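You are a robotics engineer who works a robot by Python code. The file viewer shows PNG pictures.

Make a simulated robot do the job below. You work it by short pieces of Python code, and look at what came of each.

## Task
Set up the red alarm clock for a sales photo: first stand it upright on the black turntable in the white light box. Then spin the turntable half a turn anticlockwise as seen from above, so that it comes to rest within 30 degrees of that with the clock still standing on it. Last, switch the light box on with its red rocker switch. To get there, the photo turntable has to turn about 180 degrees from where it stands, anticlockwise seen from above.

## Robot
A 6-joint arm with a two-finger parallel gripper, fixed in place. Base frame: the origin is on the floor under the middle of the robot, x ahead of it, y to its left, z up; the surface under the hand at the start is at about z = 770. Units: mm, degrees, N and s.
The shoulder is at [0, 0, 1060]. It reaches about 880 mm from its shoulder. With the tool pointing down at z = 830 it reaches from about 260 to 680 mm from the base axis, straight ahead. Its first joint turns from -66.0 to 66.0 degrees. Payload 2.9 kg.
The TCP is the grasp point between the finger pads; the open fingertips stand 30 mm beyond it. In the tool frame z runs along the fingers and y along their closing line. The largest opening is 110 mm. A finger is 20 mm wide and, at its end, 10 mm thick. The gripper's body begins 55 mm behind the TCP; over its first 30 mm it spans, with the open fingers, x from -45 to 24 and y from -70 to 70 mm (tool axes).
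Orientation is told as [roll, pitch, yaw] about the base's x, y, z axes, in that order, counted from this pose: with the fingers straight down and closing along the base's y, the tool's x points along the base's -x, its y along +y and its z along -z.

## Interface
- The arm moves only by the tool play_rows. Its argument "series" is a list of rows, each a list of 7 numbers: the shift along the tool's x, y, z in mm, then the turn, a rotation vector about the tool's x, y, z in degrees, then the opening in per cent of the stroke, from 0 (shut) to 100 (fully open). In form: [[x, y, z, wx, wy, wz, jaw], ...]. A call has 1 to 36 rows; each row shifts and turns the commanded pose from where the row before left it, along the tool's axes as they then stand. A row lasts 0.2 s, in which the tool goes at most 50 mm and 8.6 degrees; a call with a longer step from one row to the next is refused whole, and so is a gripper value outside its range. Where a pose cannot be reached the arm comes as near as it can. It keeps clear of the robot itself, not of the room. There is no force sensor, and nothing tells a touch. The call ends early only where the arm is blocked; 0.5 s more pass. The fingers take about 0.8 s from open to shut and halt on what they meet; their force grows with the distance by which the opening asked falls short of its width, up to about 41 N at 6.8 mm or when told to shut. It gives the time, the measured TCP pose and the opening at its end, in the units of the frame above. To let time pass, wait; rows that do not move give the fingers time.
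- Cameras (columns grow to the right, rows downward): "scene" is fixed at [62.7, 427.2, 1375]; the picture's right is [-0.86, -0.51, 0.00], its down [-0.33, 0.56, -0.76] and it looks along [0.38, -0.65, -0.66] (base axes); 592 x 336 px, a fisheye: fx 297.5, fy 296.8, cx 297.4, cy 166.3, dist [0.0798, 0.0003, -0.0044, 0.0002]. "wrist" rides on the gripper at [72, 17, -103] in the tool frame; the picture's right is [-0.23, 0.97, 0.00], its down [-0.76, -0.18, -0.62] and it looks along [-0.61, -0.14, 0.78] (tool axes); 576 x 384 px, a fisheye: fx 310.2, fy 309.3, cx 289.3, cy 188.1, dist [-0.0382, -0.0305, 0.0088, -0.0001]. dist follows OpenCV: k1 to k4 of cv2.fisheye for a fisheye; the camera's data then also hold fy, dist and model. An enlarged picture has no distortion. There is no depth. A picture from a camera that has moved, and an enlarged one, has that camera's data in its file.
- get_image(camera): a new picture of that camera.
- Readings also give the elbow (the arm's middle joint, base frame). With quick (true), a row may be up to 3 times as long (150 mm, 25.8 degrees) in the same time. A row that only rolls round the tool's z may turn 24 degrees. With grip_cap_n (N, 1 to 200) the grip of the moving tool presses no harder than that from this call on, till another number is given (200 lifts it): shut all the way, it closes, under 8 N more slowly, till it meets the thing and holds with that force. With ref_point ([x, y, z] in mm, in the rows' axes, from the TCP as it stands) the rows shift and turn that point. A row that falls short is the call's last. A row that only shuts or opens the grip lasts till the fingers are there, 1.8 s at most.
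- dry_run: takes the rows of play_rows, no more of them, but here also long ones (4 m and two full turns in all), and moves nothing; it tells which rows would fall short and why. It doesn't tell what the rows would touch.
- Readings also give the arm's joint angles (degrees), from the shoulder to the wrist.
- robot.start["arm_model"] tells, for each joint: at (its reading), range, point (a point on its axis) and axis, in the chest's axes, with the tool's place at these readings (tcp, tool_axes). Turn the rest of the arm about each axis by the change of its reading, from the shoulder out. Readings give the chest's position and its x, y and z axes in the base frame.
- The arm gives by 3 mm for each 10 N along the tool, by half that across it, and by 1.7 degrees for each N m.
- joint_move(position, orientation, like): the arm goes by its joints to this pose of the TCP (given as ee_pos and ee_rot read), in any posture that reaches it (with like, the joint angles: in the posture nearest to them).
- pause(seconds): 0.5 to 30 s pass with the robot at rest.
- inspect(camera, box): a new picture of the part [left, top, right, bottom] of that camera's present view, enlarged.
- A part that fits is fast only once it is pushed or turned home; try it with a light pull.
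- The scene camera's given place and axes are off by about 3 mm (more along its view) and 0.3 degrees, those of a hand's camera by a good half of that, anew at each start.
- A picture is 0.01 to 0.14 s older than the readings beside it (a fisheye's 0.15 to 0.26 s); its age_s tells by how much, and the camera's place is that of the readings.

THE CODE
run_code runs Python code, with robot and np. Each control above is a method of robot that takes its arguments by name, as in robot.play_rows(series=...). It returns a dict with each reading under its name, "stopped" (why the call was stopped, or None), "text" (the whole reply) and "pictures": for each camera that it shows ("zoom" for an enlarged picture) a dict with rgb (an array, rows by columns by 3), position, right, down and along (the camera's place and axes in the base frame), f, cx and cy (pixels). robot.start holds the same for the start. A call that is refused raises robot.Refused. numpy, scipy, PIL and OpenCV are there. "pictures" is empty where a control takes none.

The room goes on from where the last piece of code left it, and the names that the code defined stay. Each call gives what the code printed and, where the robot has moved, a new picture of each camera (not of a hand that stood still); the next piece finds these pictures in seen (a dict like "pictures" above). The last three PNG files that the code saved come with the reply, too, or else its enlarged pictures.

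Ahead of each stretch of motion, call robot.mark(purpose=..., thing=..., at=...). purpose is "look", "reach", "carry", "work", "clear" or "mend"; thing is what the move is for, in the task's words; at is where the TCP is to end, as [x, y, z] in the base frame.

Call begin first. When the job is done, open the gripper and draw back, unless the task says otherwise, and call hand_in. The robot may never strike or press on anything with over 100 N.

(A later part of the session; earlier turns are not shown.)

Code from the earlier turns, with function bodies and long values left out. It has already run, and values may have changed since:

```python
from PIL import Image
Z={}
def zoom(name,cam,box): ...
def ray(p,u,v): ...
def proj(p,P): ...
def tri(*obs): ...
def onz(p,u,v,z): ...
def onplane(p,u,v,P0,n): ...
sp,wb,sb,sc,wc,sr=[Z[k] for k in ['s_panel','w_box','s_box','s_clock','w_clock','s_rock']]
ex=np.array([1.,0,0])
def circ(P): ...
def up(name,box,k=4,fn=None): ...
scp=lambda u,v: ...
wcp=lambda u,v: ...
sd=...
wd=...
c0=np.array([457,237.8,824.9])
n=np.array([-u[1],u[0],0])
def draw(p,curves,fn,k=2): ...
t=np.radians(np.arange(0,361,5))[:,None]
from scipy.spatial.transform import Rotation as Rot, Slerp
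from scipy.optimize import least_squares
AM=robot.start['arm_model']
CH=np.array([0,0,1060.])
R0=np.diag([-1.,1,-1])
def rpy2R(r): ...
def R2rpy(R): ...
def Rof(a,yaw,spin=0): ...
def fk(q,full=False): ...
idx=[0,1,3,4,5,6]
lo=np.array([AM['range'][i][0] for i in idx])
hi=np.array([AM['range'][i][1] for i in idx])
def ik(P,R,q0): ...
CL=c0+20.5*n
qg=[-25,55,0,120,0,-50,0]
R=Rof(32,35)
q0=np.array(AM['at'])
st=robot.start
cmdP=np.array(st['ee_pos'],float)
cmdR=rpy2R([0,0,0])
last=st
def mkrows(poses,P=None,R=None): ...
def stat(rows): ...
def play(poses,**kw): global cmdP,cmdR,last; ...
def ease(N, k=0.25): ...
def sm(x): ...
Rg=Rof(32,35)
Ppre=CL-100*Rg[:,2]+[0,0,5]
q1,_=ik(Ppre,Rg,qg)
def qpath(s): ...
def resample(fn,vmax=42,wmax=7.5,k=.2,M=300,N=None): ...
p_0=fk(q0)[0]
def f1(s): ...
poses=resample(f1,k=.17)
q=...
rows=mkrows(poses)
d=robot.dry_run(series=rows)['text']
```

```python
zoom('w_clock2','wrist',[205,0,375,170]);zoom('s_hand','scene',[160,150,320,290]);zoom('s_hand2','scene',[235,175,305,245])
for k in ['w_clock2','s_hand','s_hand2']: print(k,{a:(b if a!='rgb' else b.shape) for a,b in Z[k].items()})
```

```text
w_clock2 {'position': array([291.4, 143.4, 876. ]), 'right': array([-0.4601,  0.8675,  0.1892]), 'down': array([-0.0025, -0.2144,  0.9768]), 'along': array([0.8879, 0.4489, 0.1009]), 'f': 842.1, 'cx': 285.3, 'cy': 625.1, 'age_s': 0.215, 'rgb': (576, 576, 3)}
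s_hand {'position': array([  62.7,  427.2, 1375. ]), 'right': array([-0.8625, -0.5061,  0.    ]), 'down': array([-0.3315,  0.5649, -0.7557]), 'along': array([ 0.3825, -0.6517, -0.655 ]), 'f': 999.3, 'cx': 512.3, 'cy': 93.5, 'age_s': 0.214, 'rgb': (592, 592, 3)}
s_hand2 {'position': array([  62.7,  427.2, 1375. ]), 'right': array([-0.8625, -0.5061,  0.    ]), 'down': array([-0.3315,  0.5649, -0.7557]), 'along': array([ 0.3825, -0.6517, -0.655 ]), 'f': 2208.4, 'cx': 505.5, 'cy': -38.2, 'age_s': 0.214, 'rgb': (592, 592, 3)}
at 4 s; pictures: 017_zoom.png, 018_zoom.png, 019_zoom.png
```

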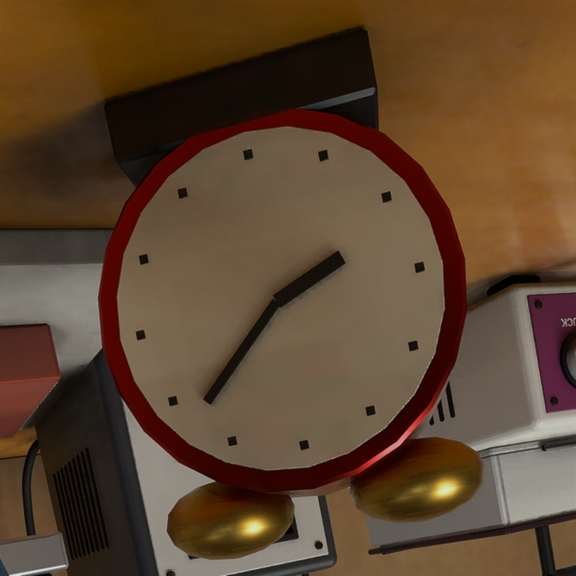

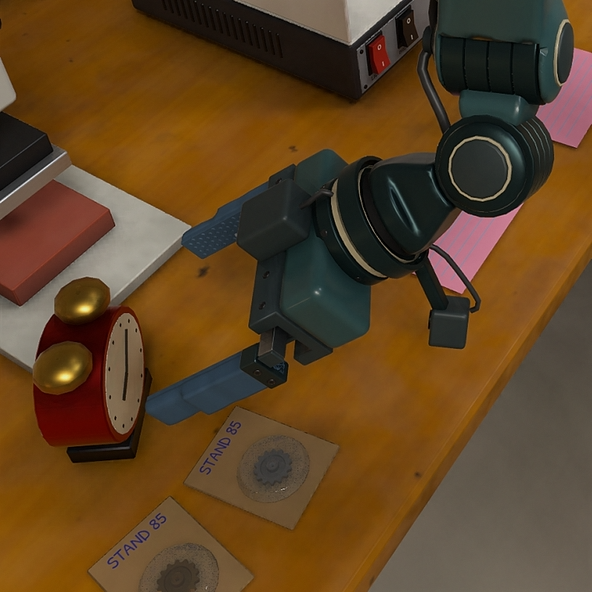

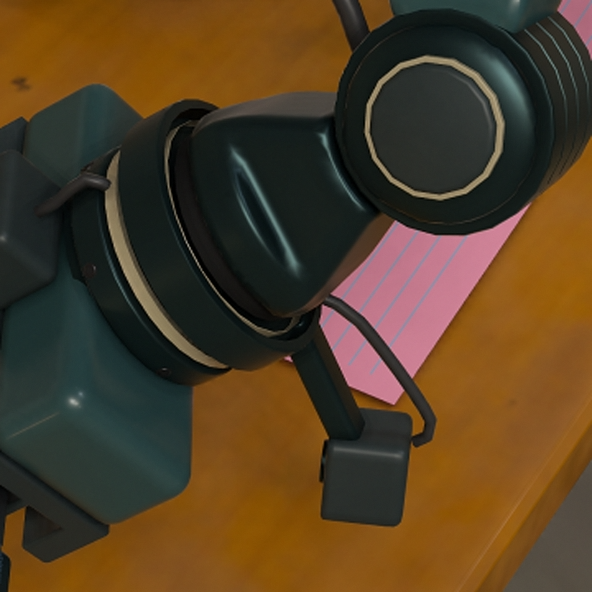

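```python
w2=Z['w_clock2']
wd2=[(304,445),(232,441),(173,401),(141,335),(143,259),(182,193),(248,154),(323,156),(387,197),(420,267),(413,346),(370,411)]
X=np.array([tri(scp(*sd[i]),(w2,*wd2[i]))[0] for i in range(12)]);print(X.mean(0),X[3],X[9],X[0],X[6],tri(scp(*sd[0]),(w2,*wd2[0])))
X2=np.array([tri(wcp(*wd[i]),(w2,*wd2[i]))[0] for i in range(12)]);print(X2.mean(0),X2[3],X2[9],X2[0],X2[6],tri(wcp(*wd[0]),(w2,*wd2[0])))
print('foot',tri(scp(418,702),(w2,366,27)),tri(scp(481,415),(w2,105,102)))
print('foot ww',tri(wcp(395,95),(w2,366,27)),tri(wcp(72,314),(w2,105,102)))
cc=X.mean(0)
for uv in [(99,300),(467,280),(290,110),(300,491)]:
    P=onplane(w2,*uv,cc+3*n,n);print(P,np.linalg.norm(P-cc-3*n).round(1))
# hand outline
Pm=np.array(last['ee_pos']);Rm=rpy2R(last['ee_rot'])
def T(p,P=None,R=None): return (Pm if P is None else P)+np.array(p,float)@(Rm if R is None else R).T
def boxc(x0,x1,y0,y1,z0,z1):
    return [T([[x0,y0,z],[x1,y0,z],[x1,y1,z],[x0,y1,z],[x0,y0,z]]) for z in(z0,z1)]+[T([[x,y,z0],[x,y,z1]]) for x in(x0,x1) for y in(y0,y1)]
cur=boxc(-10,10,55,65,-50,30)+boxc(-10,10,-65,-55,-50,30)+boxc(-22,22,-56,56,-105,-55)+[T(np.c_[38*np.cos(t),38*np.sin(t),0*t-125]),T([[72,17,-103],[72+.61*28,17+.14*28,-103-.78*28]]),T([[0,-30,-201],[0,30,-201]])]
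draw(Z['s_hand'],cur,'a.png')
```

```text
[457.03333333 238.975      825.875     ] [475.4 213.2 826.2] [438.7 264.9 825.6] [457.2 239.  857.4] [456.9 239.  794.3] (array([457.2, 239. , 857.4]), [1.5, 1.5])
[455.55       238.38333333 824.625     ] [474.3 213.2 824.4] [436.9 263.8 824.8] [455.6 238.8 856. ] [455.6 238.3 793.2] (array([455.6, 238.8, 856. ]), [0.9, 0.9])
foot (array([440.8, 263.6, 775.2]), [0.7, 0.7]) (array([474.1, 215.9, 775.9]), [1.0, 1.0])
foot ww (array([439.7, 262.5, 774.3]), [1.3, 1.3]) (array([475. , 216.3, 773.4]), [1.3, 1.3])
[481.9 208.7 814.8] 40.6
[435.2 275.3 828.9] 42.4
[453.  250.  785.7] 41.7
[460.6 239.1 866.1] 40.3
at 4 s; pictures: a.png
```

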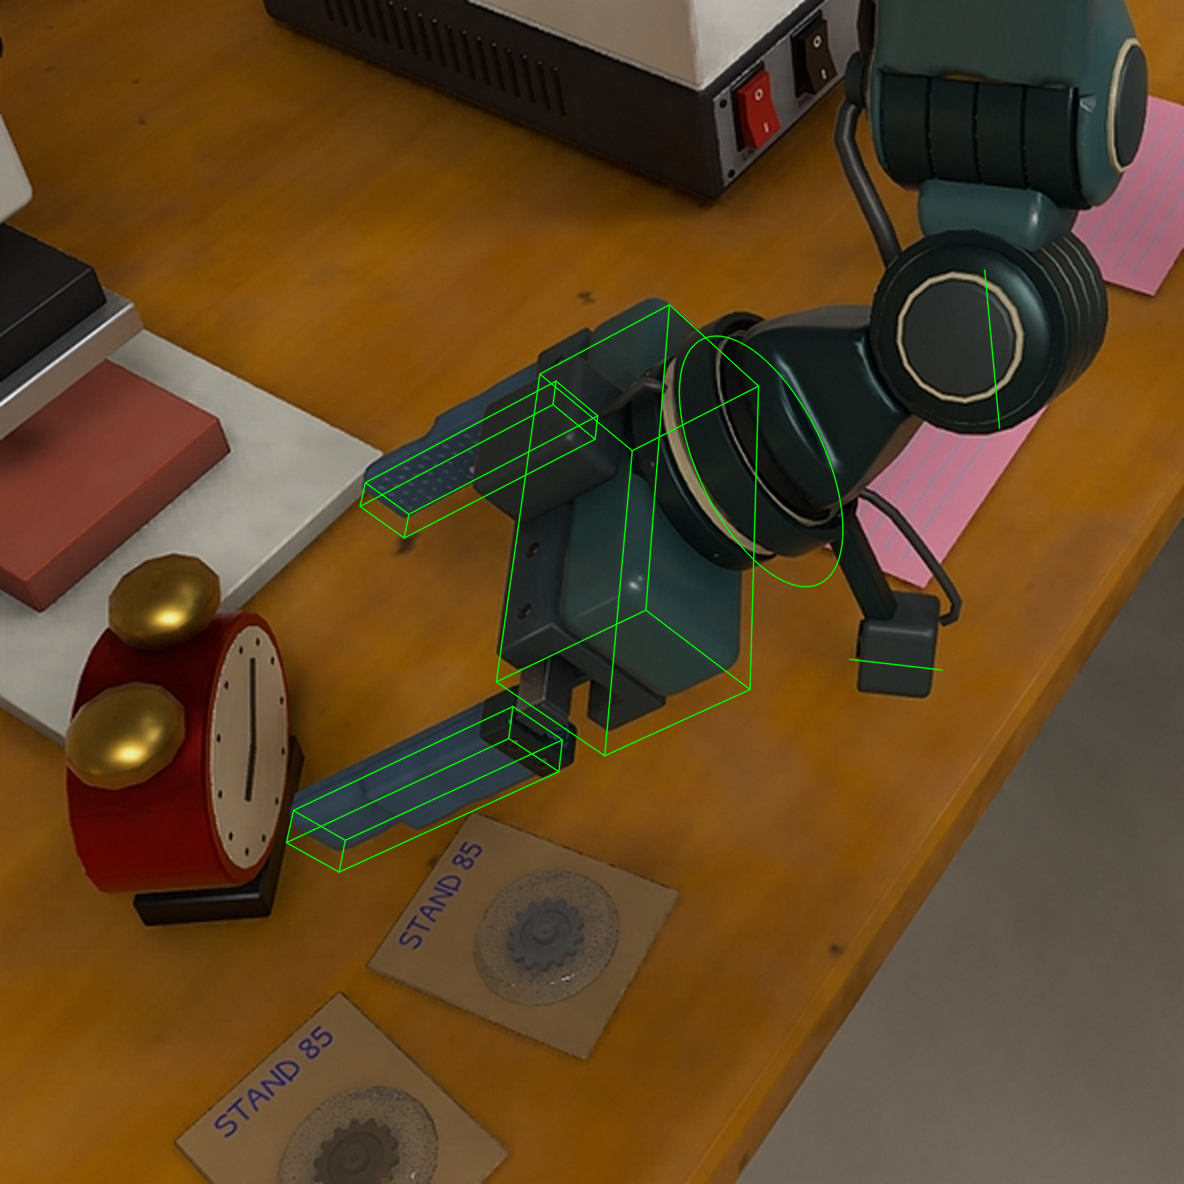

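```python
zoom('w_fL','wrist',[130,130,230,230]);zoom('w_fR','wrist',[375,85,475,185])
for nm,sg,fn in(('w_fL',-1,'a.png'),('w_fR',1,'b.png')):
    draw(Z[nm],boxc(-10,10,sg*55,sg*65,0,30),fn,1)
wp=Z['w_fL'];print(Rm.T@(wp['position']-Pm),Rm.T@wp['right'],Rm.T@wp['down'],Rm.T@wp['along'])
print(fk(last['joint angles'])[0],R2rpy(fk(last['joint angles'])[1]))
```

```text
[  71.87159819   16.25838517 -102.17650554] [-2.27993995e-01  9.73685564e-01 -2.45339000e-04] [-0.76256776 -0.17874828 -0.62181293] [-0.60553427 -0.14160403  0.78315705]
[404.18942946 201.3985056  882.63632004] [ -0.46025842 -58.03670418  35.41532238]
at 4 s; pictures: a.png, b.png
```

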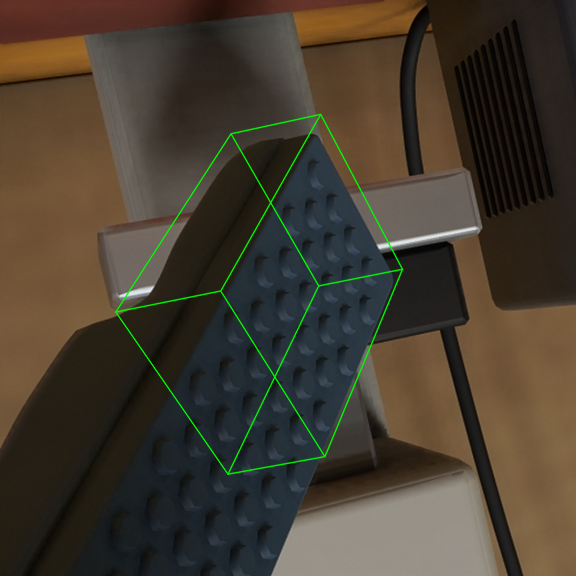

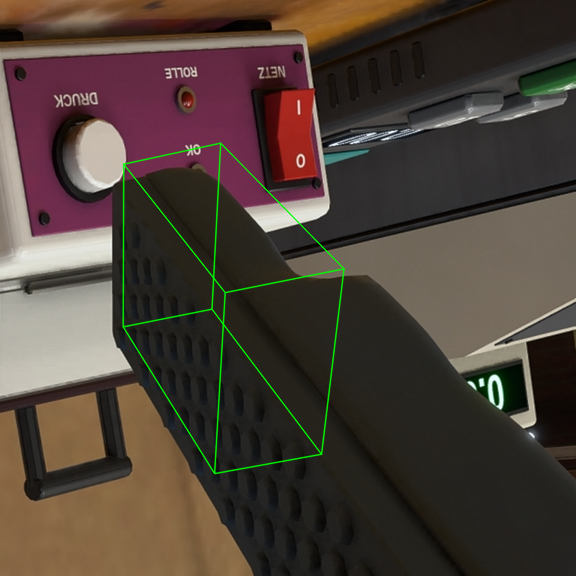

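```python
CL=np.array([472.6,250.2,823.0]);Pg=CL-6*Rg[:,2]
robot.mark(purpose='reach',thing='red alarm clock',at=[float(x) for x in Pg.round()])
Pa=cmdP.copy()
poses=[(Pa+(Pg-Pa)*e,Rg,100) for e in ease(5,.3)]+[(Pg,Rg,100),(Pg,Rg,0)]
play(poses,grip_cap_n=32)
zoom('s_hand','scene',[140,180,260,290])
```

```text
7 rows, max step 26.2 mm 0.0 deg
time: 7.1
ee_pos: [468.6, 247.4, 826.4]
ee_rot: [-0.1, -57.9, 35.3]
opening: 82.9
joint angles: [-21.2, 55.8, 0.0, 122.0, -19.8, -53.4, -23.6]
elbow: [299.1, 116.6, 1243.4]
joints allow a turn about the tool's z of: [190.0, -150.0]
chest position: [0.3, 0.3, 1061.0]
chest axes: [[1.0, 0.0, 0.0], [0.0, 1.0, 0.0], [0.0, 0.0, 1.0]] | stopped: None
cmd [468.4 247.3 826.2] [  0. -58.  35.]
at 7 s; pictures: scene, wrist, 023_zoom.png
```

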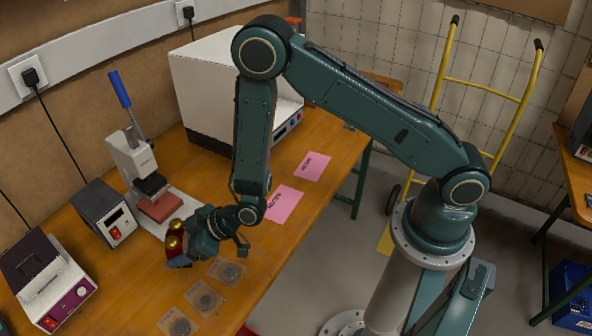

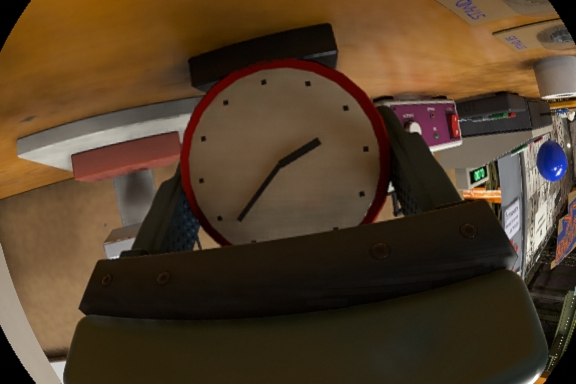

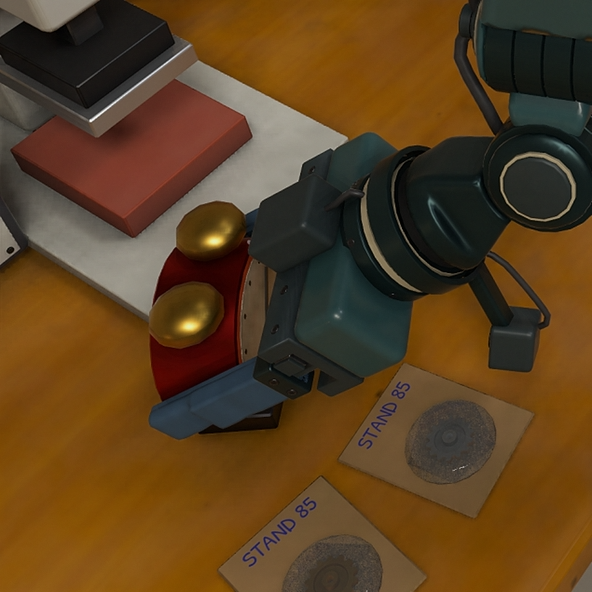

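```python
zoom('w_held0','wrist',[170,5,410,245])
Pheld0=np.array(last['ee_pos']);Rheld0=rpy2R(last['ee_rot'])
print('lens',onplane(sb,381,234,[0,-237,0],np.array([0,1.,0])),onplane(sb,384,247,[0,-237,0],np.array([0,1.,0])))
from scipy.interpolate import CubicSpline
def spline(keys):
    # keys: (pos, a, yaw, jaw)
    P=np.array([k[0] for k in keys],float);d=np.r_[0,np.cumsum(np.linalg.norm(np.diff(P,axis=0),axis=1)**.75)];d/=d[-1]
    from scipy.interpolate import PchipInterpolator as PC
    f=PC(d,np.c_[P,[k[1] for k in keys],[k[2] for k in keys],[k[3] for k in keys]])
    def fn(s):
        v=f(s);return v[:3],Rof(v[3],v[4]),float(np.clip(v[5],0,100))
    return fn
fn=spline([(Pg,32,35,0),(Pg+[-3,-4,30],32,35,0),([445,190,900],32,30,0),([424,70,938],32,21,0),([420,-70,945],32,11,0)])
poses=resample(fn,vmax=38,k=.25);q=np.array(last['joint angles'])
for p,r,j in poses:
    q,e=ik(p,r,q);print(p.round(),q,e)
d=robot.dry_run(series=mkrows(poses))['text'];print(d)
if d.startswith('every row'):
    robot.mark(purpose='carry',thing='red alarm clock',at=[420,-70,945])
    play(poses)
```

```text
lens [ 577.7 -237.  1046.3] [ 575.3 -237.  1033.7]
[468. 247. 831.] [-21.2  55.2   0.  122.3 -19.7 -53.2 -23.4] 0.0
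[467. 245. 846.] [-21.1  52.7   0.  123.7 -19.3 -52.  -22.9] 0.0
[462. 236. 869.] [-20.2  48.6   0.  126.6 -19.2 -50.8 -22.8] 0.0
[451. 210. 889.] [-17.9  44.4   0.  131.6 -19.2 -51.6 -22.8] 0.0
[442. 180. 905.] [-14.2  40.9   0.  136.  -20.8 -52.2 -24.7] 0.0
[435. 148. 919.] [ -9.3  38.    0.  139.7 -24.3 -52.  -29. ] 0.0
[429. 115. 929.] [ -3.3  35.9   0.  142.7 -28.9 -51.1 -34.8] 0.0
[425.  81. 937.] [  3.5  34.7   0.  144.8 -34.  -49.6 -41.3] 0.0
[423.  46. 940.] [ 10.6  34.5   0.  145.8 -38.7 -47.6 -47.5] 0.0
[421.  11. 942.] [ 17.5  34.5   0.  146.1 -42.3 -45.  -52.6] 0.0
[420. -25. 944.] [ 23.9  34.5   0.  145.7 -44.7 -42.  -56.1] 0.0
[420. -50. 945.] [ 28.2  34.7   0.  144.9 -45.8 -39.8 -57.8] 0.0
[420. -65. 945.] [ 30.6  34.8   0.  144.2 -46.3 -38.4 -58.5] 0.0
[420. -70. 945.] [ 31.4  34.8   0.  143.9 -46.4 -38.  -58.7] 0.0
every row is in reach
14 rows, max step 35.3 mm 2.7 deg
time: 10.3
ee_pos: [418.3, -69.7, 947.4]
ee_rot: [0.0, -57.8, 10.9]
opening: 82.9
joint angles: [31.2, 34.1, 0.0, 144.1, -45.7, -37.7, -57.7]
elbow: [195.9, -122.6, 1348.8]
joints allow a turn about the tool's z of: [230.0, -110.0]
chest position: [0.3, 0.3, 1061.0]
chest axes: [[1.0, 0.0, 0.0], [0.0, 1.0, 0.0], [0.0, 0.0, 1.0]] | stopped: None
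cmd [420. -70. 945.] [  0. -58.  11.]
at 10 s; pictures: scene, wrist, 025_zoom.png
```

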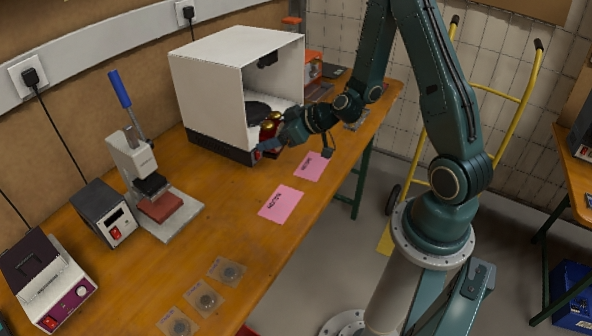

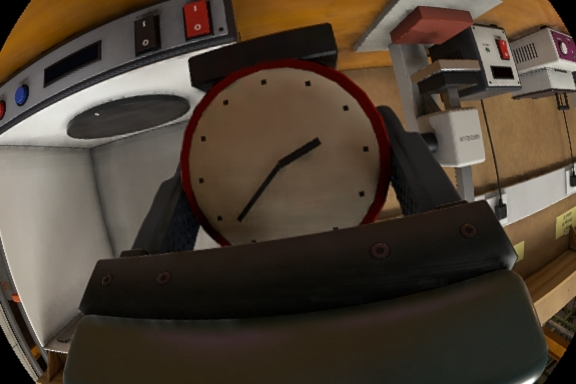

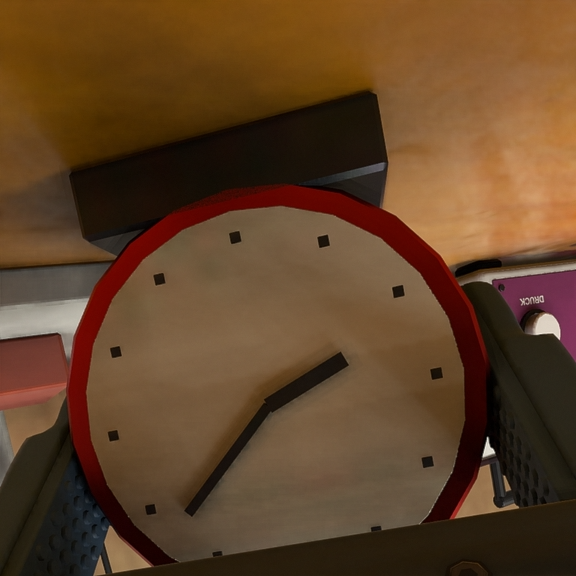

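```python
zoom('w_tt','wrist',[55,50,200,180]);zoom('w_rock','wrist',[125,0,245,70]);zoom('w_pan','wrist',[0,20,130,150])
for k in ['w_tt','w_rock','w_pan']: print(k,{a:(b if a!='rgb' else b.shape) for a,b in Z[k].items()})
```

```text
w_tt {'position': array([292.3, -77.6, 940.5]), 'right': array([-0.0649,  0.9792,  0.192 ]), 'down': array([-0.0858, -0.1972,  0.9766]), 'along': array([0.9941, 0.0469, 0.0968]), 'f': 685.7, 'cx': 779.6, 'cy': 527.7, 'age_s': 0.224, 'rgb': (576, 576, 3)}
w_rock {'position': array([292.3, -77.6, 940.5]), 'right': array([-0.0649,  0.9792,  0.192 ]), 'down': array([-0.0858, -0.1972,  0.9766]), 'along': array([0.9941, 0.0469, 0.0968]), 'f': 994.8, 'cx': 727.4, 'cy': 908.4, 'age_s': 0.224, 'rgb': (576, 576, 3)}
w_pan {'position': array([292.3, -77.6, 940.5]), 'right': array([-0.0649,  0.9792,  0.192 ]), 'down': array([-0.0858, -0.1972,  0.9766]), 'along': array([0.9941, 0.0469, 0.0968]), 'f': 287.2, 'cx': 615.6, 'cy': 615.6, 'age_s': 0.224, 'rgb': (576, 576, 3)}
at 10 s; pictures: 029_zoom.png, 030_zoom.png, 031_zoom.png
```

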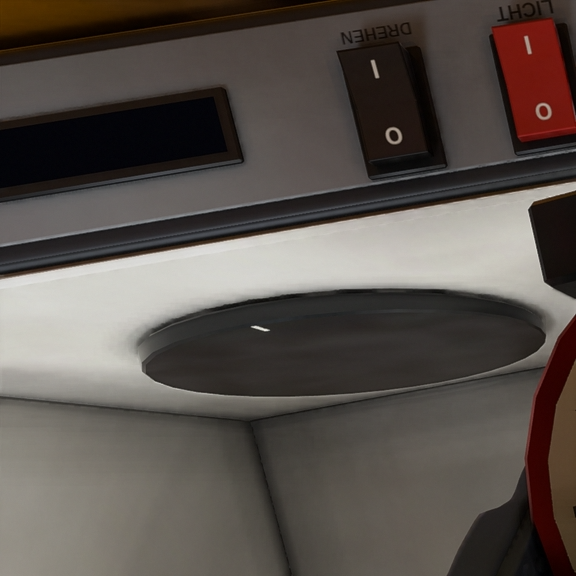

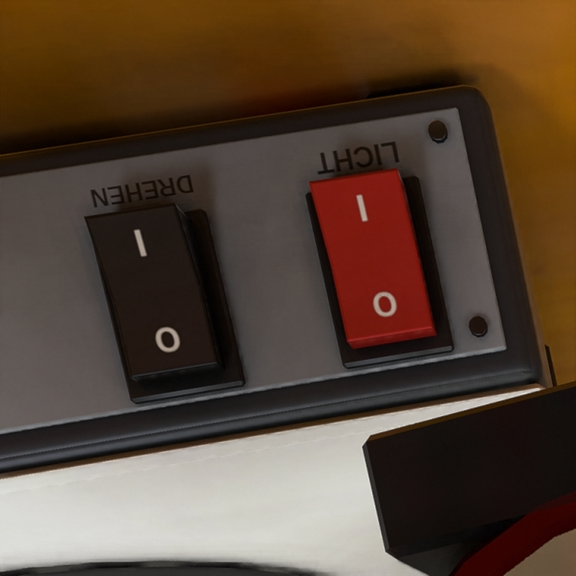

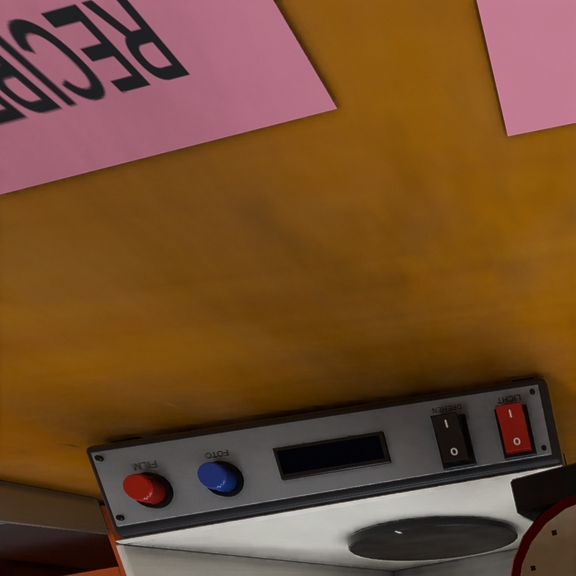

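```python
wt,wr,wpn=Z['w_tt'],Z['w_rock'],Z['w_pan'];wh=Z['w_held0']
print('mark ww',tri((wb,299.5,297.5),(wt,260.5,328)),'sw',tri((sp,246,227),(wt,260.5,328)))
OB={}
OB['mark']=[(sp,246,227),(wb,299.5,297.5),(wt,260.5,328),(sr,327,41)]
OB['blkO']=[(sp,247.5,397),(wb,416,175.5),(wr,167.5,339.5),(sr,327.5,238.5)]
OB['blkI']=[(sp,253.5,428),(wb,408,159.5),(wr,139.5,243),(sr,335,274.5)]
OB['redO']=[(wr,385,304),(sr,263,297)]
OB['redI']=[(wr,362,208),(sr,271,333.5)]
OB['redBL']=[(wr,400,169.5),(sr,261.5,357.5)]
OB['redBR']=[(wr,310,182),(sr,287.5,333)]
OB['scrTL']=[(wr,478,326),(sr,223.5,307)]
OB['scrBL']=[(wr,438,131),(sr,232.5,384.5)]
OB['scrTR']=[(sp,477,171),(wb,68.5,255.5),(wpn,120,517.5)]
OB['scrBR']=[(sp,476,232),(wb,72.5,225),(wpn,99,458)]
OB['card4']=[(Z['s_cards'],283,228),(Z['w_cards'],204,381),(wpn,337,109)]
OB['card5']=[(Z['s_cards'],205,288),(Z['w_cards'],274,376),(wpn,508,136)]
for i,(s_,w_) in enumerate([((393,72),(42,432)),((535,114),(19,333)),((436,276),(195,270)),((359,345),(277,263)),((216,557),(481,198)),((48,488),(457,324))]):
    OB[f'cardx{i}']=[(Z['s_cards'],*s_),(Z['w_cards'],*w_)]
for i in range(0,12,2): OB[f'd{i}']=[scp(*sd[i]),wcp(*wd[i]),(w2,*wd2[i])]
OB['footL']=[scp(418,702),wcp(395,95),(w2,366,27)];OB['footR']=[scp(481,415),wcp(72,314),(w2,105,102)]
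def key(p): return tuple(np.round(p['position'],0))
def BA(OB):
    keys=[];[keys.append(key(o[0])) for v in OB.values() for o in v if key(o[0]) not in keys]
    sk=key(sp);wk=[k for k in keys if k!=sk];names=list(OB)
    def adj(p,x):
        C=np.array([p['right'],p['down'],p['along']]).T;q=dict(p)
        if key(p)==sk: dt=x[0:3];dr=x[3:6]
        else:
            i=wk.index(key(p)) if key(p) in wk else None
            dt=x[6:9]+(x[12+6*i:15+6*i] if i is not None else 0);dr=x[9:12]+(x[15+6*i:18+6*i] if i is not None else 0)
        q['position']=p['position']+C@dt;C=C@Rot.from_rotvec(dr,degrees=True).as_matrix()
        q['right'],q['down'],q['along']=C.T;return q
    nc=12+6*len(wk);sig=np.r_[3,3,4,.3,.3,.3,1.5,1.5,2,.18,.18,.18,np.tile([.6,.6,.6,.08,.08,.08],len(wk))]
    def f(x):
        r=[x[:nc]/sig]
        for j,nm in enumerate(names):
            for p,u,v in OB[nm]: r.append((proj(adj(p,x),x[nc+3*j:nc+3*j+3])[0]-[u,v])/1.0)
        return np.concatenate(r)
    s=least_squares(f,np.r_[np.zeros(nc),np.concatenate([tri(*OB[k])[0] for k in names])])
    print('rms',np.sqrt(np.mean(s.fun[nc:]**2)).round(2),'scene',s.x[:6].round(2),'wrist',s.x[6:12].round(2))
    return {nm:s.x[nc+3*j:nc+3*j+3] for j,nm in enumerate(names)},(lambda p:adj(p,s.x))
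PT,ADJ=BA(OB)
for k,v in PT.items(): print(k,v.round(1))
zt=PT['mark'][2]
print(circ([onz(ADJ(wt),u,v,zt) for u,v in [(143,368),(160,382),(200,393),(260,396),(340,394),(420,383),(490,366),(530,351),(545,338)]]))
print(circ([onz(ADJ(sp),u,v,zt) for u,v in [(100,110),(150,108),(200,115),(250,135),(275,160),(282,190),(270,216),(230,246),(180,264),(125,273)]]))
print(circ([onz(ADJ(wb),u,v,zt) for u,v in [(207,420),(196,380),(205,347),(240,312),(280,295),(320,291),(370,300),(410,324),(427,355),(424,385)]]))
up('w_tt',(120,270,560,410),3)
```

```text
mark ww (array([ 569.4, -240.8,  855.5]), [2.1, 2.1]) sw (array([ 579.5, -249.8,  851.7]), [1.2, 1.2])
rms 0.35 scene [-3.25  1.82  3.04 -0.27  0.17  0.11] wrist [-0.16 -0.5  -1.34  0.1   0.07  0.29]
mark [ 571.9 -240.8  852.1]
blkO [ 514.2 -154.8  822.1]
blkI [ 512.  -154.9  804.1]
redO [ 514.3 -109.6  822.4]
redI [ 512.3 -109.7  804.3]
redBL [ 510.7 -100.2  799.2]
redBR [ 511.  -118.6  798.6]
scrTL [520.1 -92.  827. ]
scrBL [520.2 -91.7 786.8]
scrTR [ 520.7 -390.1  824.3]
scrBR [ 520.9 -390.2  784.1]
card4 [ 403.9 -125.9  770.8]
card5 [412.5 -73.4 772. ]
cardx0 [ 414.5 -253.2  770. ]
cardx1 [ 338.3 -258.6  770.4]
cardx2 [ 327.6 -132.3  771. ]
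cardx3 [336.3 -77.3 771.7]
cardx4 [329.1  49.1 772.4]
cardx5 [405.4  53.6 771.7]
d0 [457.5 240.1 855.1]
d2 [473.4 217.5 839.1]
d4 [473.6 217.5 807.1]
d6 [457.7 240.3 791.1]
d8 [441.7 262.9 807.2]
d10 [441.6 262.8 839.2]
footL [441.7 265.4 771.8]
footR [475.5 217.  772. ]
(array([ 644.8, -239.4]), np.float64(82.4), array([-1. , -1.3,  1.4,  0.5,  2.7, -1.8, -3.7,  0.5,  2.5]))
(array([ 651.1, -240.9]), np.float64(83.7), array([ 0.9,  0.3, -0.7, -0.9, -0.7,  0.6,  1.2,  0.6, -0.4, -0.8]))
(array([ 652.6, -241.7]), np.float64(84.8), array([-1. , -1.2,  1. ,  2. ,  1.3, -0.8, -2.5, -1.2,  0.8,  1.6]))
at 10 s; pictures: up_w_tt.png
```

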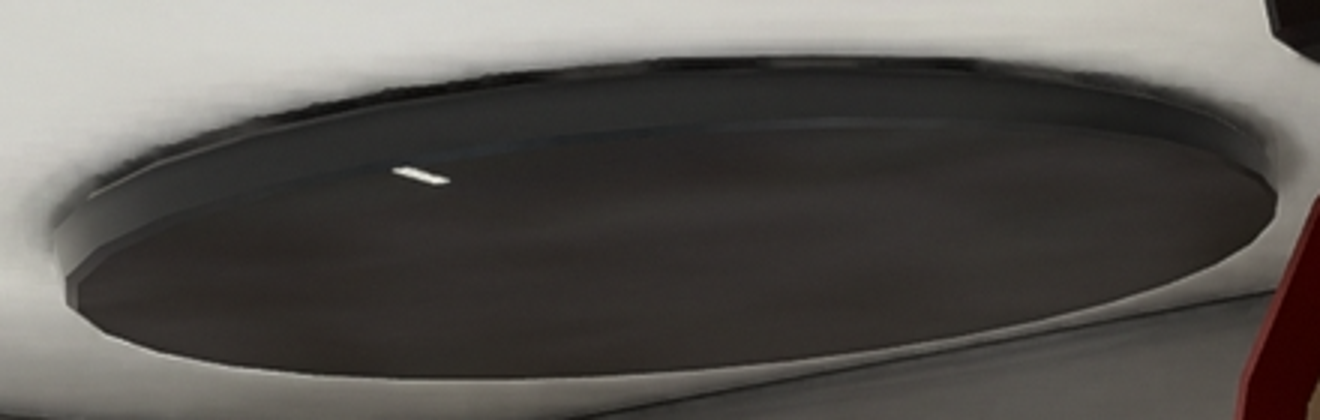

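```python
def BA(OB,extra=None,ps=(1.0,.15)):
    keys=[];[keys.append(key(o[0])) for v in OB.values() for o in v if key(o[0]) not in keys]
    sk=key(sp);wk=[k for k in keys if k!=sk];names=list(OB)
    def adj(p,x):
        C=np.array([p['right'],p['down'],p['along']]).T;q=dict(p)
        if key(p)==sk: dt=x[0:3];dr=x[3:6]
        else:
            i=wk.index(key(p)) if key(p) in wk else None
            dt=x[6:9]+(x[12+6*i:15+6*i] if i is not None else 0);dr=x[9:12]+(x[15+6*i:18+6*i] if i is not None else 0)
        q['position']=p['position']+C@dt;C=C@Rot.from_rotvec(dr,degrees=True).as_matrix()
        q['right'],q['down'],q['along']=C.T;return q
    nc=12+6*len(wk);sig=np.r_[3,3,4,.3,.3,.3,1.5,1.5,2,.18,.18,.18,np.tile([ps[0]]*3+[ps[1]]*3,len(wk))]
    def f(x):
        r=[x[:nc]/sig];cache={}
        for j,nm in enumerate(names):
            for p,u,v in OB[nm]:
                if id(p) not in cache: cache[id(p)]=adj(p,x)
                r.append((proj(cache[id(p)],x[nc+3*j:nc+3*j+3])[0]-[u,v])/.8)
        if extra: r.append(np.array(extra({nm:x[nc+3*j:nc+3*j+3] for j,nm in enumerate(names)})))
        return np.concatenate(r)
    s=least_squares(f,np.r_[np.zeros(nc),np.concatenate([tri(*OB[k])[0] for k in names])])
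    print('rms',np.sqrt(np.mean(s.fun[nc:]**2)).round(2),'scene',s.x[:6].round(2),'wrist',s.x[6:12].round(2));print(s.x[12:nc].reshape(-1,6).round(2))
    return {nm:s.x[nc+3*j:nc+3*j+3] for j,nm in enumerate(names)},(lambda p:adj(p,s.x))
def lev(P):
    cz=np.array([P[k][2] for k in P if k.startswith('card')])
    return [*((cz-cz.mean())/.3),(P['scrTL'][2]-P['scrTR'][2])/.2,(P['scrBL'][2]-P['scrBR'][2])/.2,(P['footL'][2]-cz.mean()+.5)/.7,(P['footR'][2]-cz.mean()+.5)/.7]
PT,ADJ=BA(OB,lev)
for k in ['mark','redO','redI','redBL','redBR','scrTL','scrTR','card4','footL','d0','d6']: print(k,PT[k].round(1))
zt=PT['mark'][2]
wtp=lambda u,v:(120+u/3-.33,270+v/3-.33)
print(circ([onz(ADJ(wt),*wtp(u,v),zt) for u,v in [(78,300),(150,352),(300,374),(480,379),(700,368),(900,342),(1100,298),(1230,245),(1275,200),(1220,153),(1050,126),(850,123),(600,142),(330,187),(150,247)]]))
print(circ([onz(ADJ(sp),u,v,zt) for u,v in [(100,110),(150,108),(200,115),(250,135),(275,160),(282,190),(270,216),(230,246),(180,264),(125,273)]]))
print(circ([onz(ADJ(wb),u,v,zt) for u,v in [(207,420),(196,380),(205,347),(240,312),(280,295),(320,291),(370,300),(410,324),(427,355),(424,385)]]))
xf=PT['scrTL'][0]
for n_,uv in dict(topFL=(320,241),topFR=(513,137),floorFL=(352,494)).items(): print(n_,onplane(ADJ(sb),*uv,[xf,0,0],ex))
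print('lens',onplane(ADJ(sb),384,247,[0,-241,0],np.array([0,1.,0])))
# held clock in the tool frame
zoom('w_held1','wrist',[170,5,410,245])
print('held diff',np.abs(Z['w_held1']['rgb'][200:500,100:450].astype(int)-wh['rgb'][200:500,100:450]).mean())
```

```text
rms 0.35 scene [-3.82  3.64  2.75  0.03  0.2  -0.04] wrist [-0.18  0.69 -1.79 -0.03  0.17  0.05]
[[-1.19  0.14  0.    0.05 -0.16  0.08]
 [ 1.94  0.31  0.24 -0.11  0.38 -0.08]
 [-0.84 -0.14 -0.69  0.04 -0.11  0.04]]
mark [ 571.9 -240.4  856.1]
redO [ 514.4 -109.9  825.3]
redI [ 512.4 -110.   807.2]
redBL [ 510.8 -100.6  802. ]
redBR [ 511.2 -119.   801.5]
scrTL [520.4 -92.3 829.7]
scrTR [ 520.6 -388.9  829.7]
card4 [ 404.1 -126.8  773.7]
footL [441.1 264.3 773.1]
d0 [457.  239.6 856.3]
d6 [457.2 239.5 792.4]
(array([ 650.2, -239.7]), np.float64(83.4), array([-0.2,  1.4,  1.5,  1.5,  1.1, -1.2, -2.7, -2.2,  0.9,  2.7,  2.2,
        0.9, -1.1, -2.3, -2.7]))
(array([ 651.5, -240. ]), np.float64(84.3), array([ 0.6,  0.3, -0.5, -0.7, -0.8,  0.4,  1. ,  0.5, -0.3, -0.7]))
(array([ 651.8, -241.4]), np.float64(84.4), array([-1. , -1.2,  0.9,  1.9,  1.4, -0.8, -2.5, -1.3,  0.8,  1.6]))
topFL [ 520.4  -81.  1100.6]
topFR [ 520.4 -396.9 1101.3]
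floorFL [520.4 -79.8 845.4]
lens [ 579.7 -241.  1027. ]
held diff 15.023879365079365
at 10 s; pictures: 032_zoom.png
```

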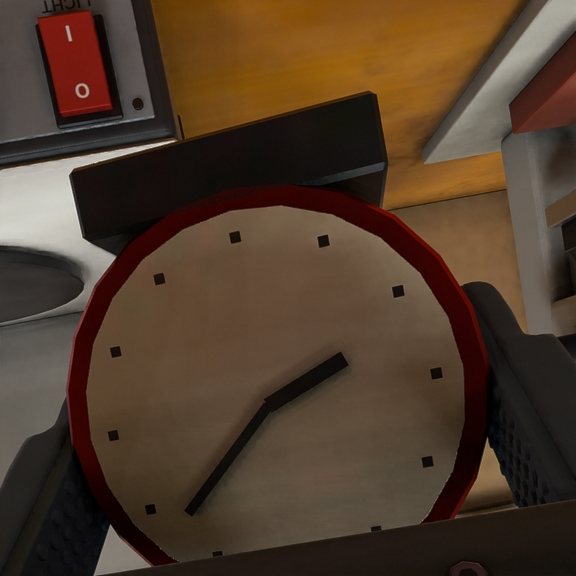

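```python
TC=np.array([651,-240.5,856.1])
Pp=np.array([646,-240.5,908.8])
fn=spline([(cmdP,32,11,0),([432,-165,945],32,5,0),([480,-226,942],32,1,0),([560,-240.5,934],32,0,0),([638,-240.5,920],32,0,0),([646,-240.5,914],32,0,0)])
poses=resample(fn,vmax=36,k=.3);Rp=Rof(32,0)
poses+=[(Pp+[0,0,2.2],Rp,0),(Pp,Rp,0)]
q=np.array(last['joint angles'])
for p,r,j in poses:
    q,e=ik(p,r,q);print(p.round(),q,e)
d=robot.dry_run(series=mkrows(poses))['text'];print(d)
if d.startswith('every row'):
    robot.mark(purpose='carry',thing='red alarm clock',at=[float(x) for x in Pp.round()])
    play(poses)
    zoom('w_put','wrist',[170,5,410,245]);zoom('s_put','scene',[225,40,335,150])
```

```text
[420. -74. 945.] [ 32.   34.9   0.  143.7 -46.5 -37.5 -58.8] 0.0
[420. -87. 945.] [ 33.9  35.    0.  142.9 -46.8 -36.3 -59.2] 0.0
[ 422. -108.  945.] [ 36.6  35.3   0.  141.2 -46.8 -34.3 -59.1] 0.0
[ 426. -137.  945.] [ 39.9  35.8   0.  138.2 -46.4 -31.6 -58.1] 0.0
[ 434. -172.  945.] [ 42.7  36.6   0.  133.9 -45.2 -28.7 -55.7] 0.0
[ 451. -202.  944.] [ 43.5  38.    0.  128.1 -43.  -26.4 -51.3] 0.0
[ 478. -225.  942.] [ 42.4  40.    0.  121.4 -39.9 -24.5 -45.8] 0.0
[ 512. -235.  939.] [ 39.6  42.4   0.  114.6 -36.3 -23.  -40. ] 0.0
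[ 547. -240.  936.] [ 36.8  45.1   0.  107.7 -33.  -21.2 -34.9] 0.0
[ 582. -240.  931.] [ 34.   48.2   0.  100.7 -30.1 -19.1 -30.4] 0.0
[ 611. -240.  927.] [ 31.9  51.    0.   94.4 -27.9 -17.  -27. ] 0.0
[ 632. -240.  922.] [ 30.5  53.3   0.   89.7 -26.5 -15.4 -24.9] 0.0
[ 643. -240.  917.] [ 29.8  55.    0.   86.9 -25.8 -14.6 -23.9] 0.0
[ 646. -240.  914.] [ 29.6  55.6   0.   86.1 -25.7 -14.5 -23.7] 0.0
[ 646. -240.  911.] [ 29.7  56.    0.   86.1 -25.7 -14.8 -23.8] 0.0
[ 646. -240.  909.] [ 29.7  56.2   0.   86.  -25.7 -15.  -23.9] 0.0
every row is in reach
16 rows, max step 35.4 mm 2.2 deg
time: 13.9
ee_pos: [645.8, -239.0, 911.0]
ee_rot: [0.0, -57.9, -0.1]
opening: 82.9
joint angles: [29.5, 55.7, 0.0, 86.4, -25.4, -15.0, -23.6]
elbow: [280.1, -158.7, 1242.9]
joints allow a turn about the tool's z of: [190.0, -140.0]
chest position: [0.3, 0.3, 1061.0]
chest axes: [[1.0, 0.0, 0.0], [0.0, 1.0, 0.0], [0.0, 0.0, 1.0]] | stopped: None
cmd [ 646.  -240.5  908.8] [  0. -58.   0.]
at 14 s; pictures: scene, wrist, 035_zoom.png, 036_zoom.png
```

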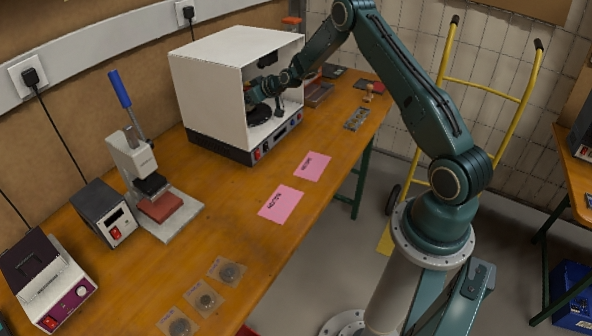

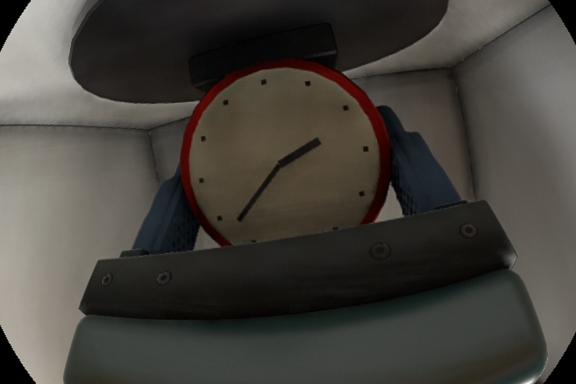

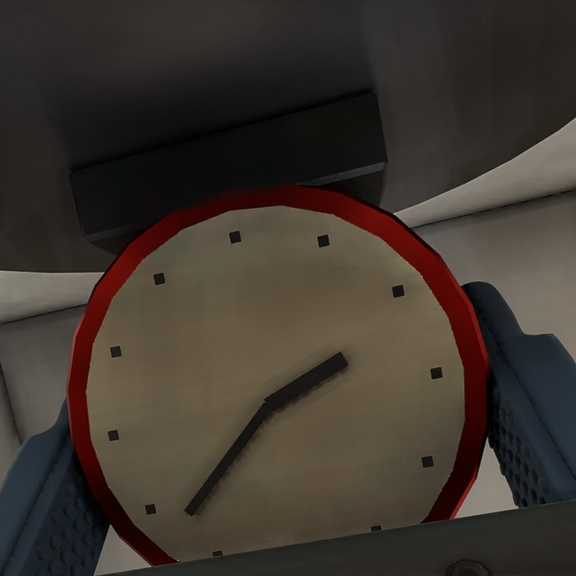

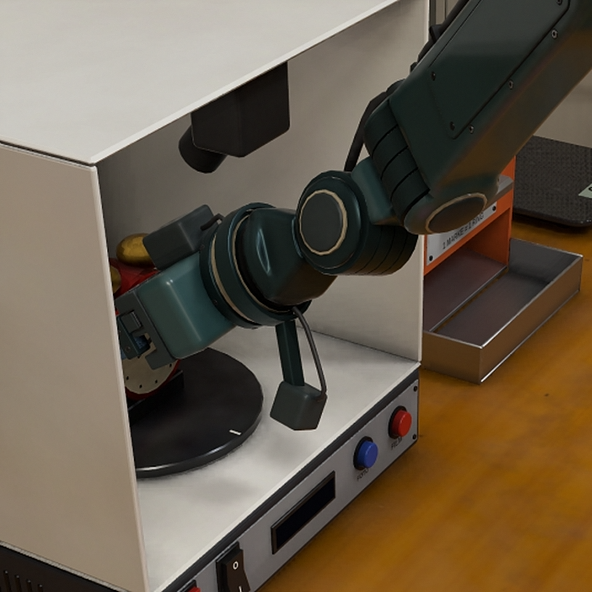

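```python
zoom('w_rimL','wrist',[60,0,200,120]);zoom('w_rimR','wrist',[330,0,460,100]);zoom('s_foot','scene',[240,95,280,135])
def bright(name,fn,g=3.0):
    Image.fromarray(np.clip(Z[name]['rgb']*g,0,255).astype(np.uint8)).save(fn)
bright('w_rimL','a.png',2);bright('w_rimR','b.png',2);bright('s_foot','c.png',3)
```

```text
at 14 s; pictures: a.png, b.png, c.png
```

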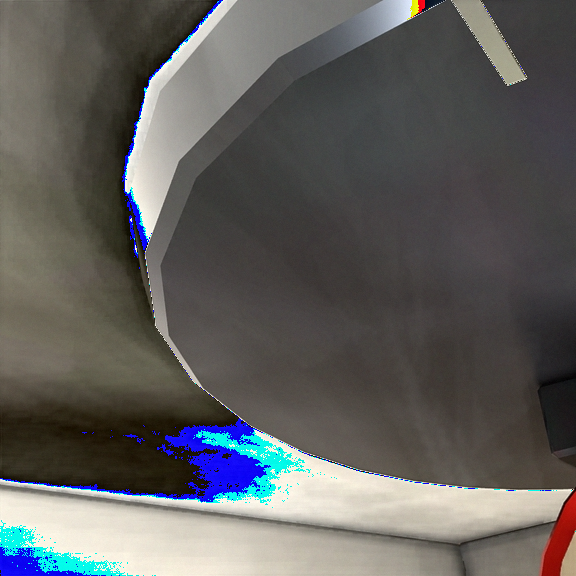

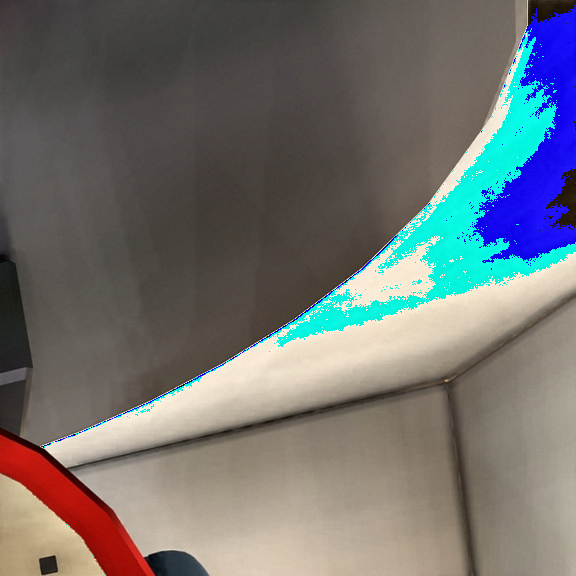

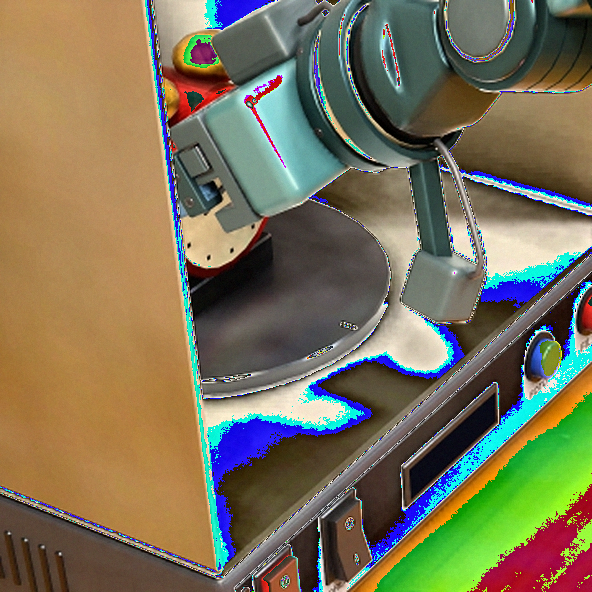

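```python
def bright(name,fn,g=.55):
    Image.fromarray((255*(Z[name]['rgb']/255.)**g).astype(np.uint8)).save(fn)
L,Rr=ADJ(Z['w_rimL']),ADJ(Z['w_rimR'])
print(L['position'])
for z in (853,855,857,859):
    pts=[onz(L,u,v,z) for u,v in [(298,78),(196,176),(160,266),(168,338),(305,452),(400,478),(500,488)]]+[onz(Rr,u,v,z) for u,v in [(60,438),(200,374),(290,321),(370,263),(430,203),(484,125),(515,42)]]
    print(z,circ(pts),'mark inner',onz(L,517,82,z))
print('mark inner, other views',tri((ADJ(sp),240,225.5),(ADJ(wb),300,302.5),(ADJ(wt),268.5,330)),tri((L,517,82),(ADJ(wt),268.5,330)),tri((L,517,82),(ADJ(sp),240,225.5)))
# foot corners from known width 59 in the close view
wput=ADJ(Z['w_put'])
for z in (855,857,859):
    a_,b_=onz(wput,69.5,173,z),onz(wput,374,91,z);print(z,a_,b_,np.linalg.norm(a_-b_).round(1))
whh=ADJ(wh);zf=PT['footL'][2]
a_,b_=onz(whh,69.5,173,zf),onz(whh,374,91,zf);print('on table',a_,b_,np.linalg.norm(a_-b_),np.linalg.norm(PT['footL']-PT['footR']),PT['footL'],PT['footR'],whh['position'])
bright('s_foot','c.png')
```

```text
[ 518.32619938 -221.33647784  904.86469638]
853 (array([ 656.4, -241.1]), np.float64(87.7), array([-0.2, -0.2, -0.3, -0.1,  0.2,  0.5,  0.1, -0.5, -0.7, -0.2,  0.6,
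        0.4,  0.2,  0.3])) mark inner [ 577.4 -241.4  853. ]
855 (array([ 651.1, -240.4]), np.float64(84.3), array([-0.2, -0.3, -0.3, -0.1,  0.2,  0.5,  0.1, -0.4, -0.7, -0.2,  0.6,
        0.4,  0.2,  0.2])) mark inner [ 575.1 -240.7  855. ]
857 (array([ 645.8, -239.6]), np.float64(80.9), array([-0.2, -0.3, -0.3, -0.1,  0.2,  0.5,  0.1, -0.4, -0.6, -0.2,  0.5,
        0.3,  0.2,  0.2])) mark inner [ 572.8 -239.9  857. ]
859 (array([ 640.4, -238.9]), np.float64(77.5), array([-0.2, -0.2, -0.3, -0.1,  0.2,  0.5,  0. , -0.3, -0.6, -0.2,  0.5,
        0.4,  0.1,  0.2])) mark inner [ 570.5 -239.1  859. ]
mark inner, other views (array([ 576.1, -240.3,  855.8]), [0.3, 0.2, 0.1]) (array([ 574.2, -239.8,  856.2]), [0.6, 0.6]) (array([ 576. , -240.9,  854.8]), [0.5, 0.5])
855 [ 635.4 -270.1  855. ] [ 634.7 -209.5  855. ] 60.6
857 [ 630.7 -268.1  857. ] [ 630. -210.  857.] 58.1
859 [ 626.  -266.2  859. ] [ 625.4 -210.5  859. ] 55.7
on table [471.8 214.6 773.1] [437.8 261.3 773.1] 57.765820343867716 58.976513812620006 [441.14579165 264.32499672 773.06945053] [475.04616787 216.06666021 773.4253022 ] [353.89175541 188.08739576 820.56501496]
at 14 s; pictures: c.png
```

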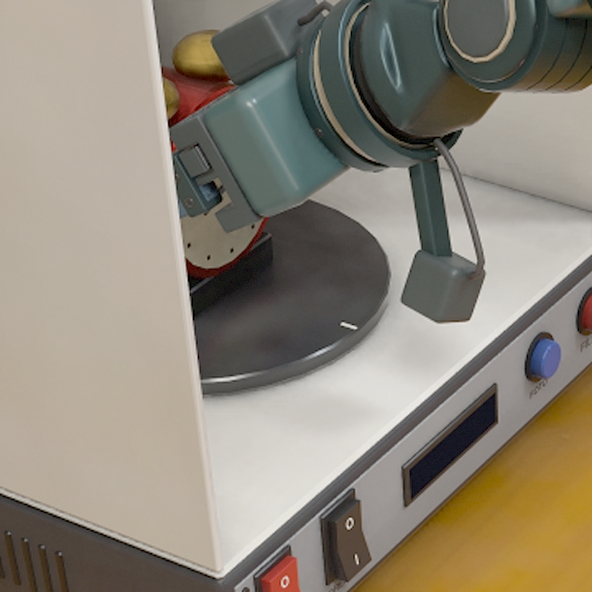

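```python
TC=np.array([651.2,-240.4,855.0])
Pd=Pp+[0,0,-1.8]
robot.mark(purpose='carry',thing='red alarm clock',at=[float(x) for x in Pd.round()])
play([(Pd,Rp,0)])
robot.mark(purpose='clear',thing='red alarm clock',at=[587,-240,940])
play([(Pd,Rp,100)])
zoom('w_rel','wrist',[170,5,410,245])
```

```text
1 rows, max step 1.8 mm 0.0 deg
time: 14.3
ee_pos: [645.9, -239.0, 911.0]
ee_rot: [-0.3, -58.0, -0.2]
opening: 82.9
joint angles: [29.5, 55.8, 0.0, 86.4, -25.4, -15.1, -23.7]
elbow: [280.8, -157.3, 1239.6]
joints allow a turn about the tool's z of: [190.0, -140.0]
chest position: [0.2, 0.3, 1061.0]
chest axes: [[1.0, 0.0, 0.0001], [0.0, 1.0, 0.0], [-0.0001, 0.0, 1.0]] | stopped: None
cmd [ 646.  -240.5  907. ] [  0. -58.   0.]
1 rows, max step 0.0 mm 0.0 deg
time: 15.1
ee_pos: [645.7, -239.9, 908.9]
ee_rot: [-0.3, -58.0, -0.1]
opening: 109.8
joint angles: [29.5, 56.1, 0.0, 86.3, -25.4, -15.2, -23.8]
elbow: [278.2, -159.2, 1240.7]
joints allow a turn about the tool's z of: [190.0, -140.0]
chest position: [0.3, 0.3, 1061.0]
chest axes: [[1.0, 0.0, 0.0], [0.0, 1.0, 0.0], [0.0, 0.0, 1.0]] | stopped: None
cmd [ 646.  -240.5  907. ] [  0. -58.   0.]
at 15 s; pictures: scene, wrist, 043_zoom.png
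```

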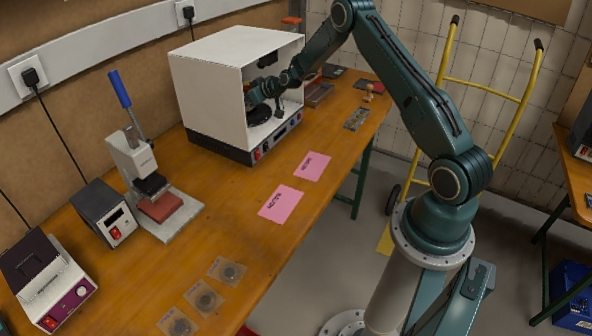

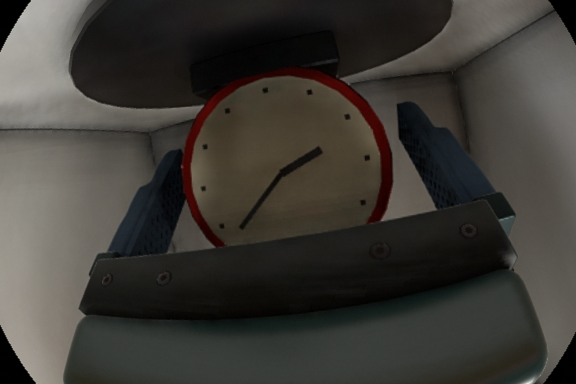

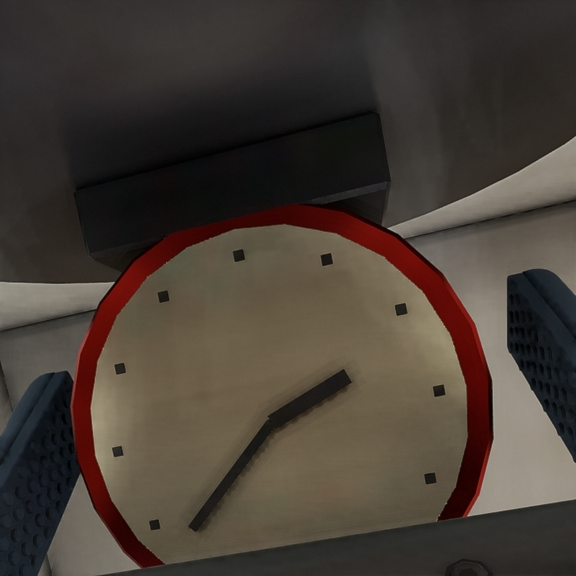

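```python
robot.mark(purpose='clear',thing='red alarm clock',at=[588,-240,938])
Ph=np.array([590,-172,906.])
poses=[(Pd+[-8,0,4.5],Rp,100),(Pd+[-28,0,15],Rp,100),(Pd+[-50,0,26],Rof(32.5,0),100),(Pd+[-62,3,31],Rof(33,0),95)]
poses+=[(np.array(p,float),Rof(a_,0),j) for p,a_,j in [([581,-226,937],34,60),([581,-209,931],35,20),([583,-193,922],36,0),([586,-181,913],37,0),([589,-174,908],37.7,0),(Ph,38,0)]]
d=robot.dry_run(series=mkrows(poses))['text'];print(d)
if d.startswith('every row'): play(poses)
```

```text
every row is in reach
10 rows, max step 24.6 mm 1.0 deg
time: 17.6
ee_pos: [589.8, -171.8, 907.1]
ee_rot: [-0.1, -52.1, 0.0]
opening: 44.8
joint angles: [24.2, 47.3, 0.0, 104.1, -20.0, -19.8, -22.5]
elbow: [263.8, -117.1, 1288.9]
joints allow a turn about the tool's z of: [190.0, -150.0]
chest position: [0.3, 0.3, 1061.0]
chest axes: [[1.0, 0.0, 0.0], [0.0, 1.0, 0.0], [0.0, 0.0, 1.0]] | stopped: None
cmd [ 590. -172.  906.] [  0. -52.   0.]
at 18 s; pictures: scene, wrist
```

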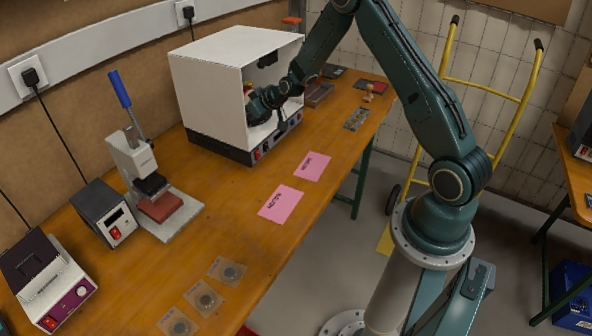

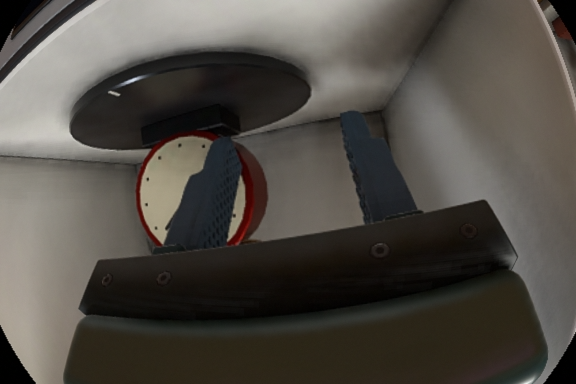

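```python
r=robot.get_image(camera='wrist');print(r['text'])
zoom('w_hov','wrist',[55,20,325,200]);zoom('w_tip','wrist',[245,85,345,185])
bright('w_hov','a.png',.7);bright('w_tip','b.png',.7)
```

```text
taken
at 19 s; pictures: a.png, b.png
```

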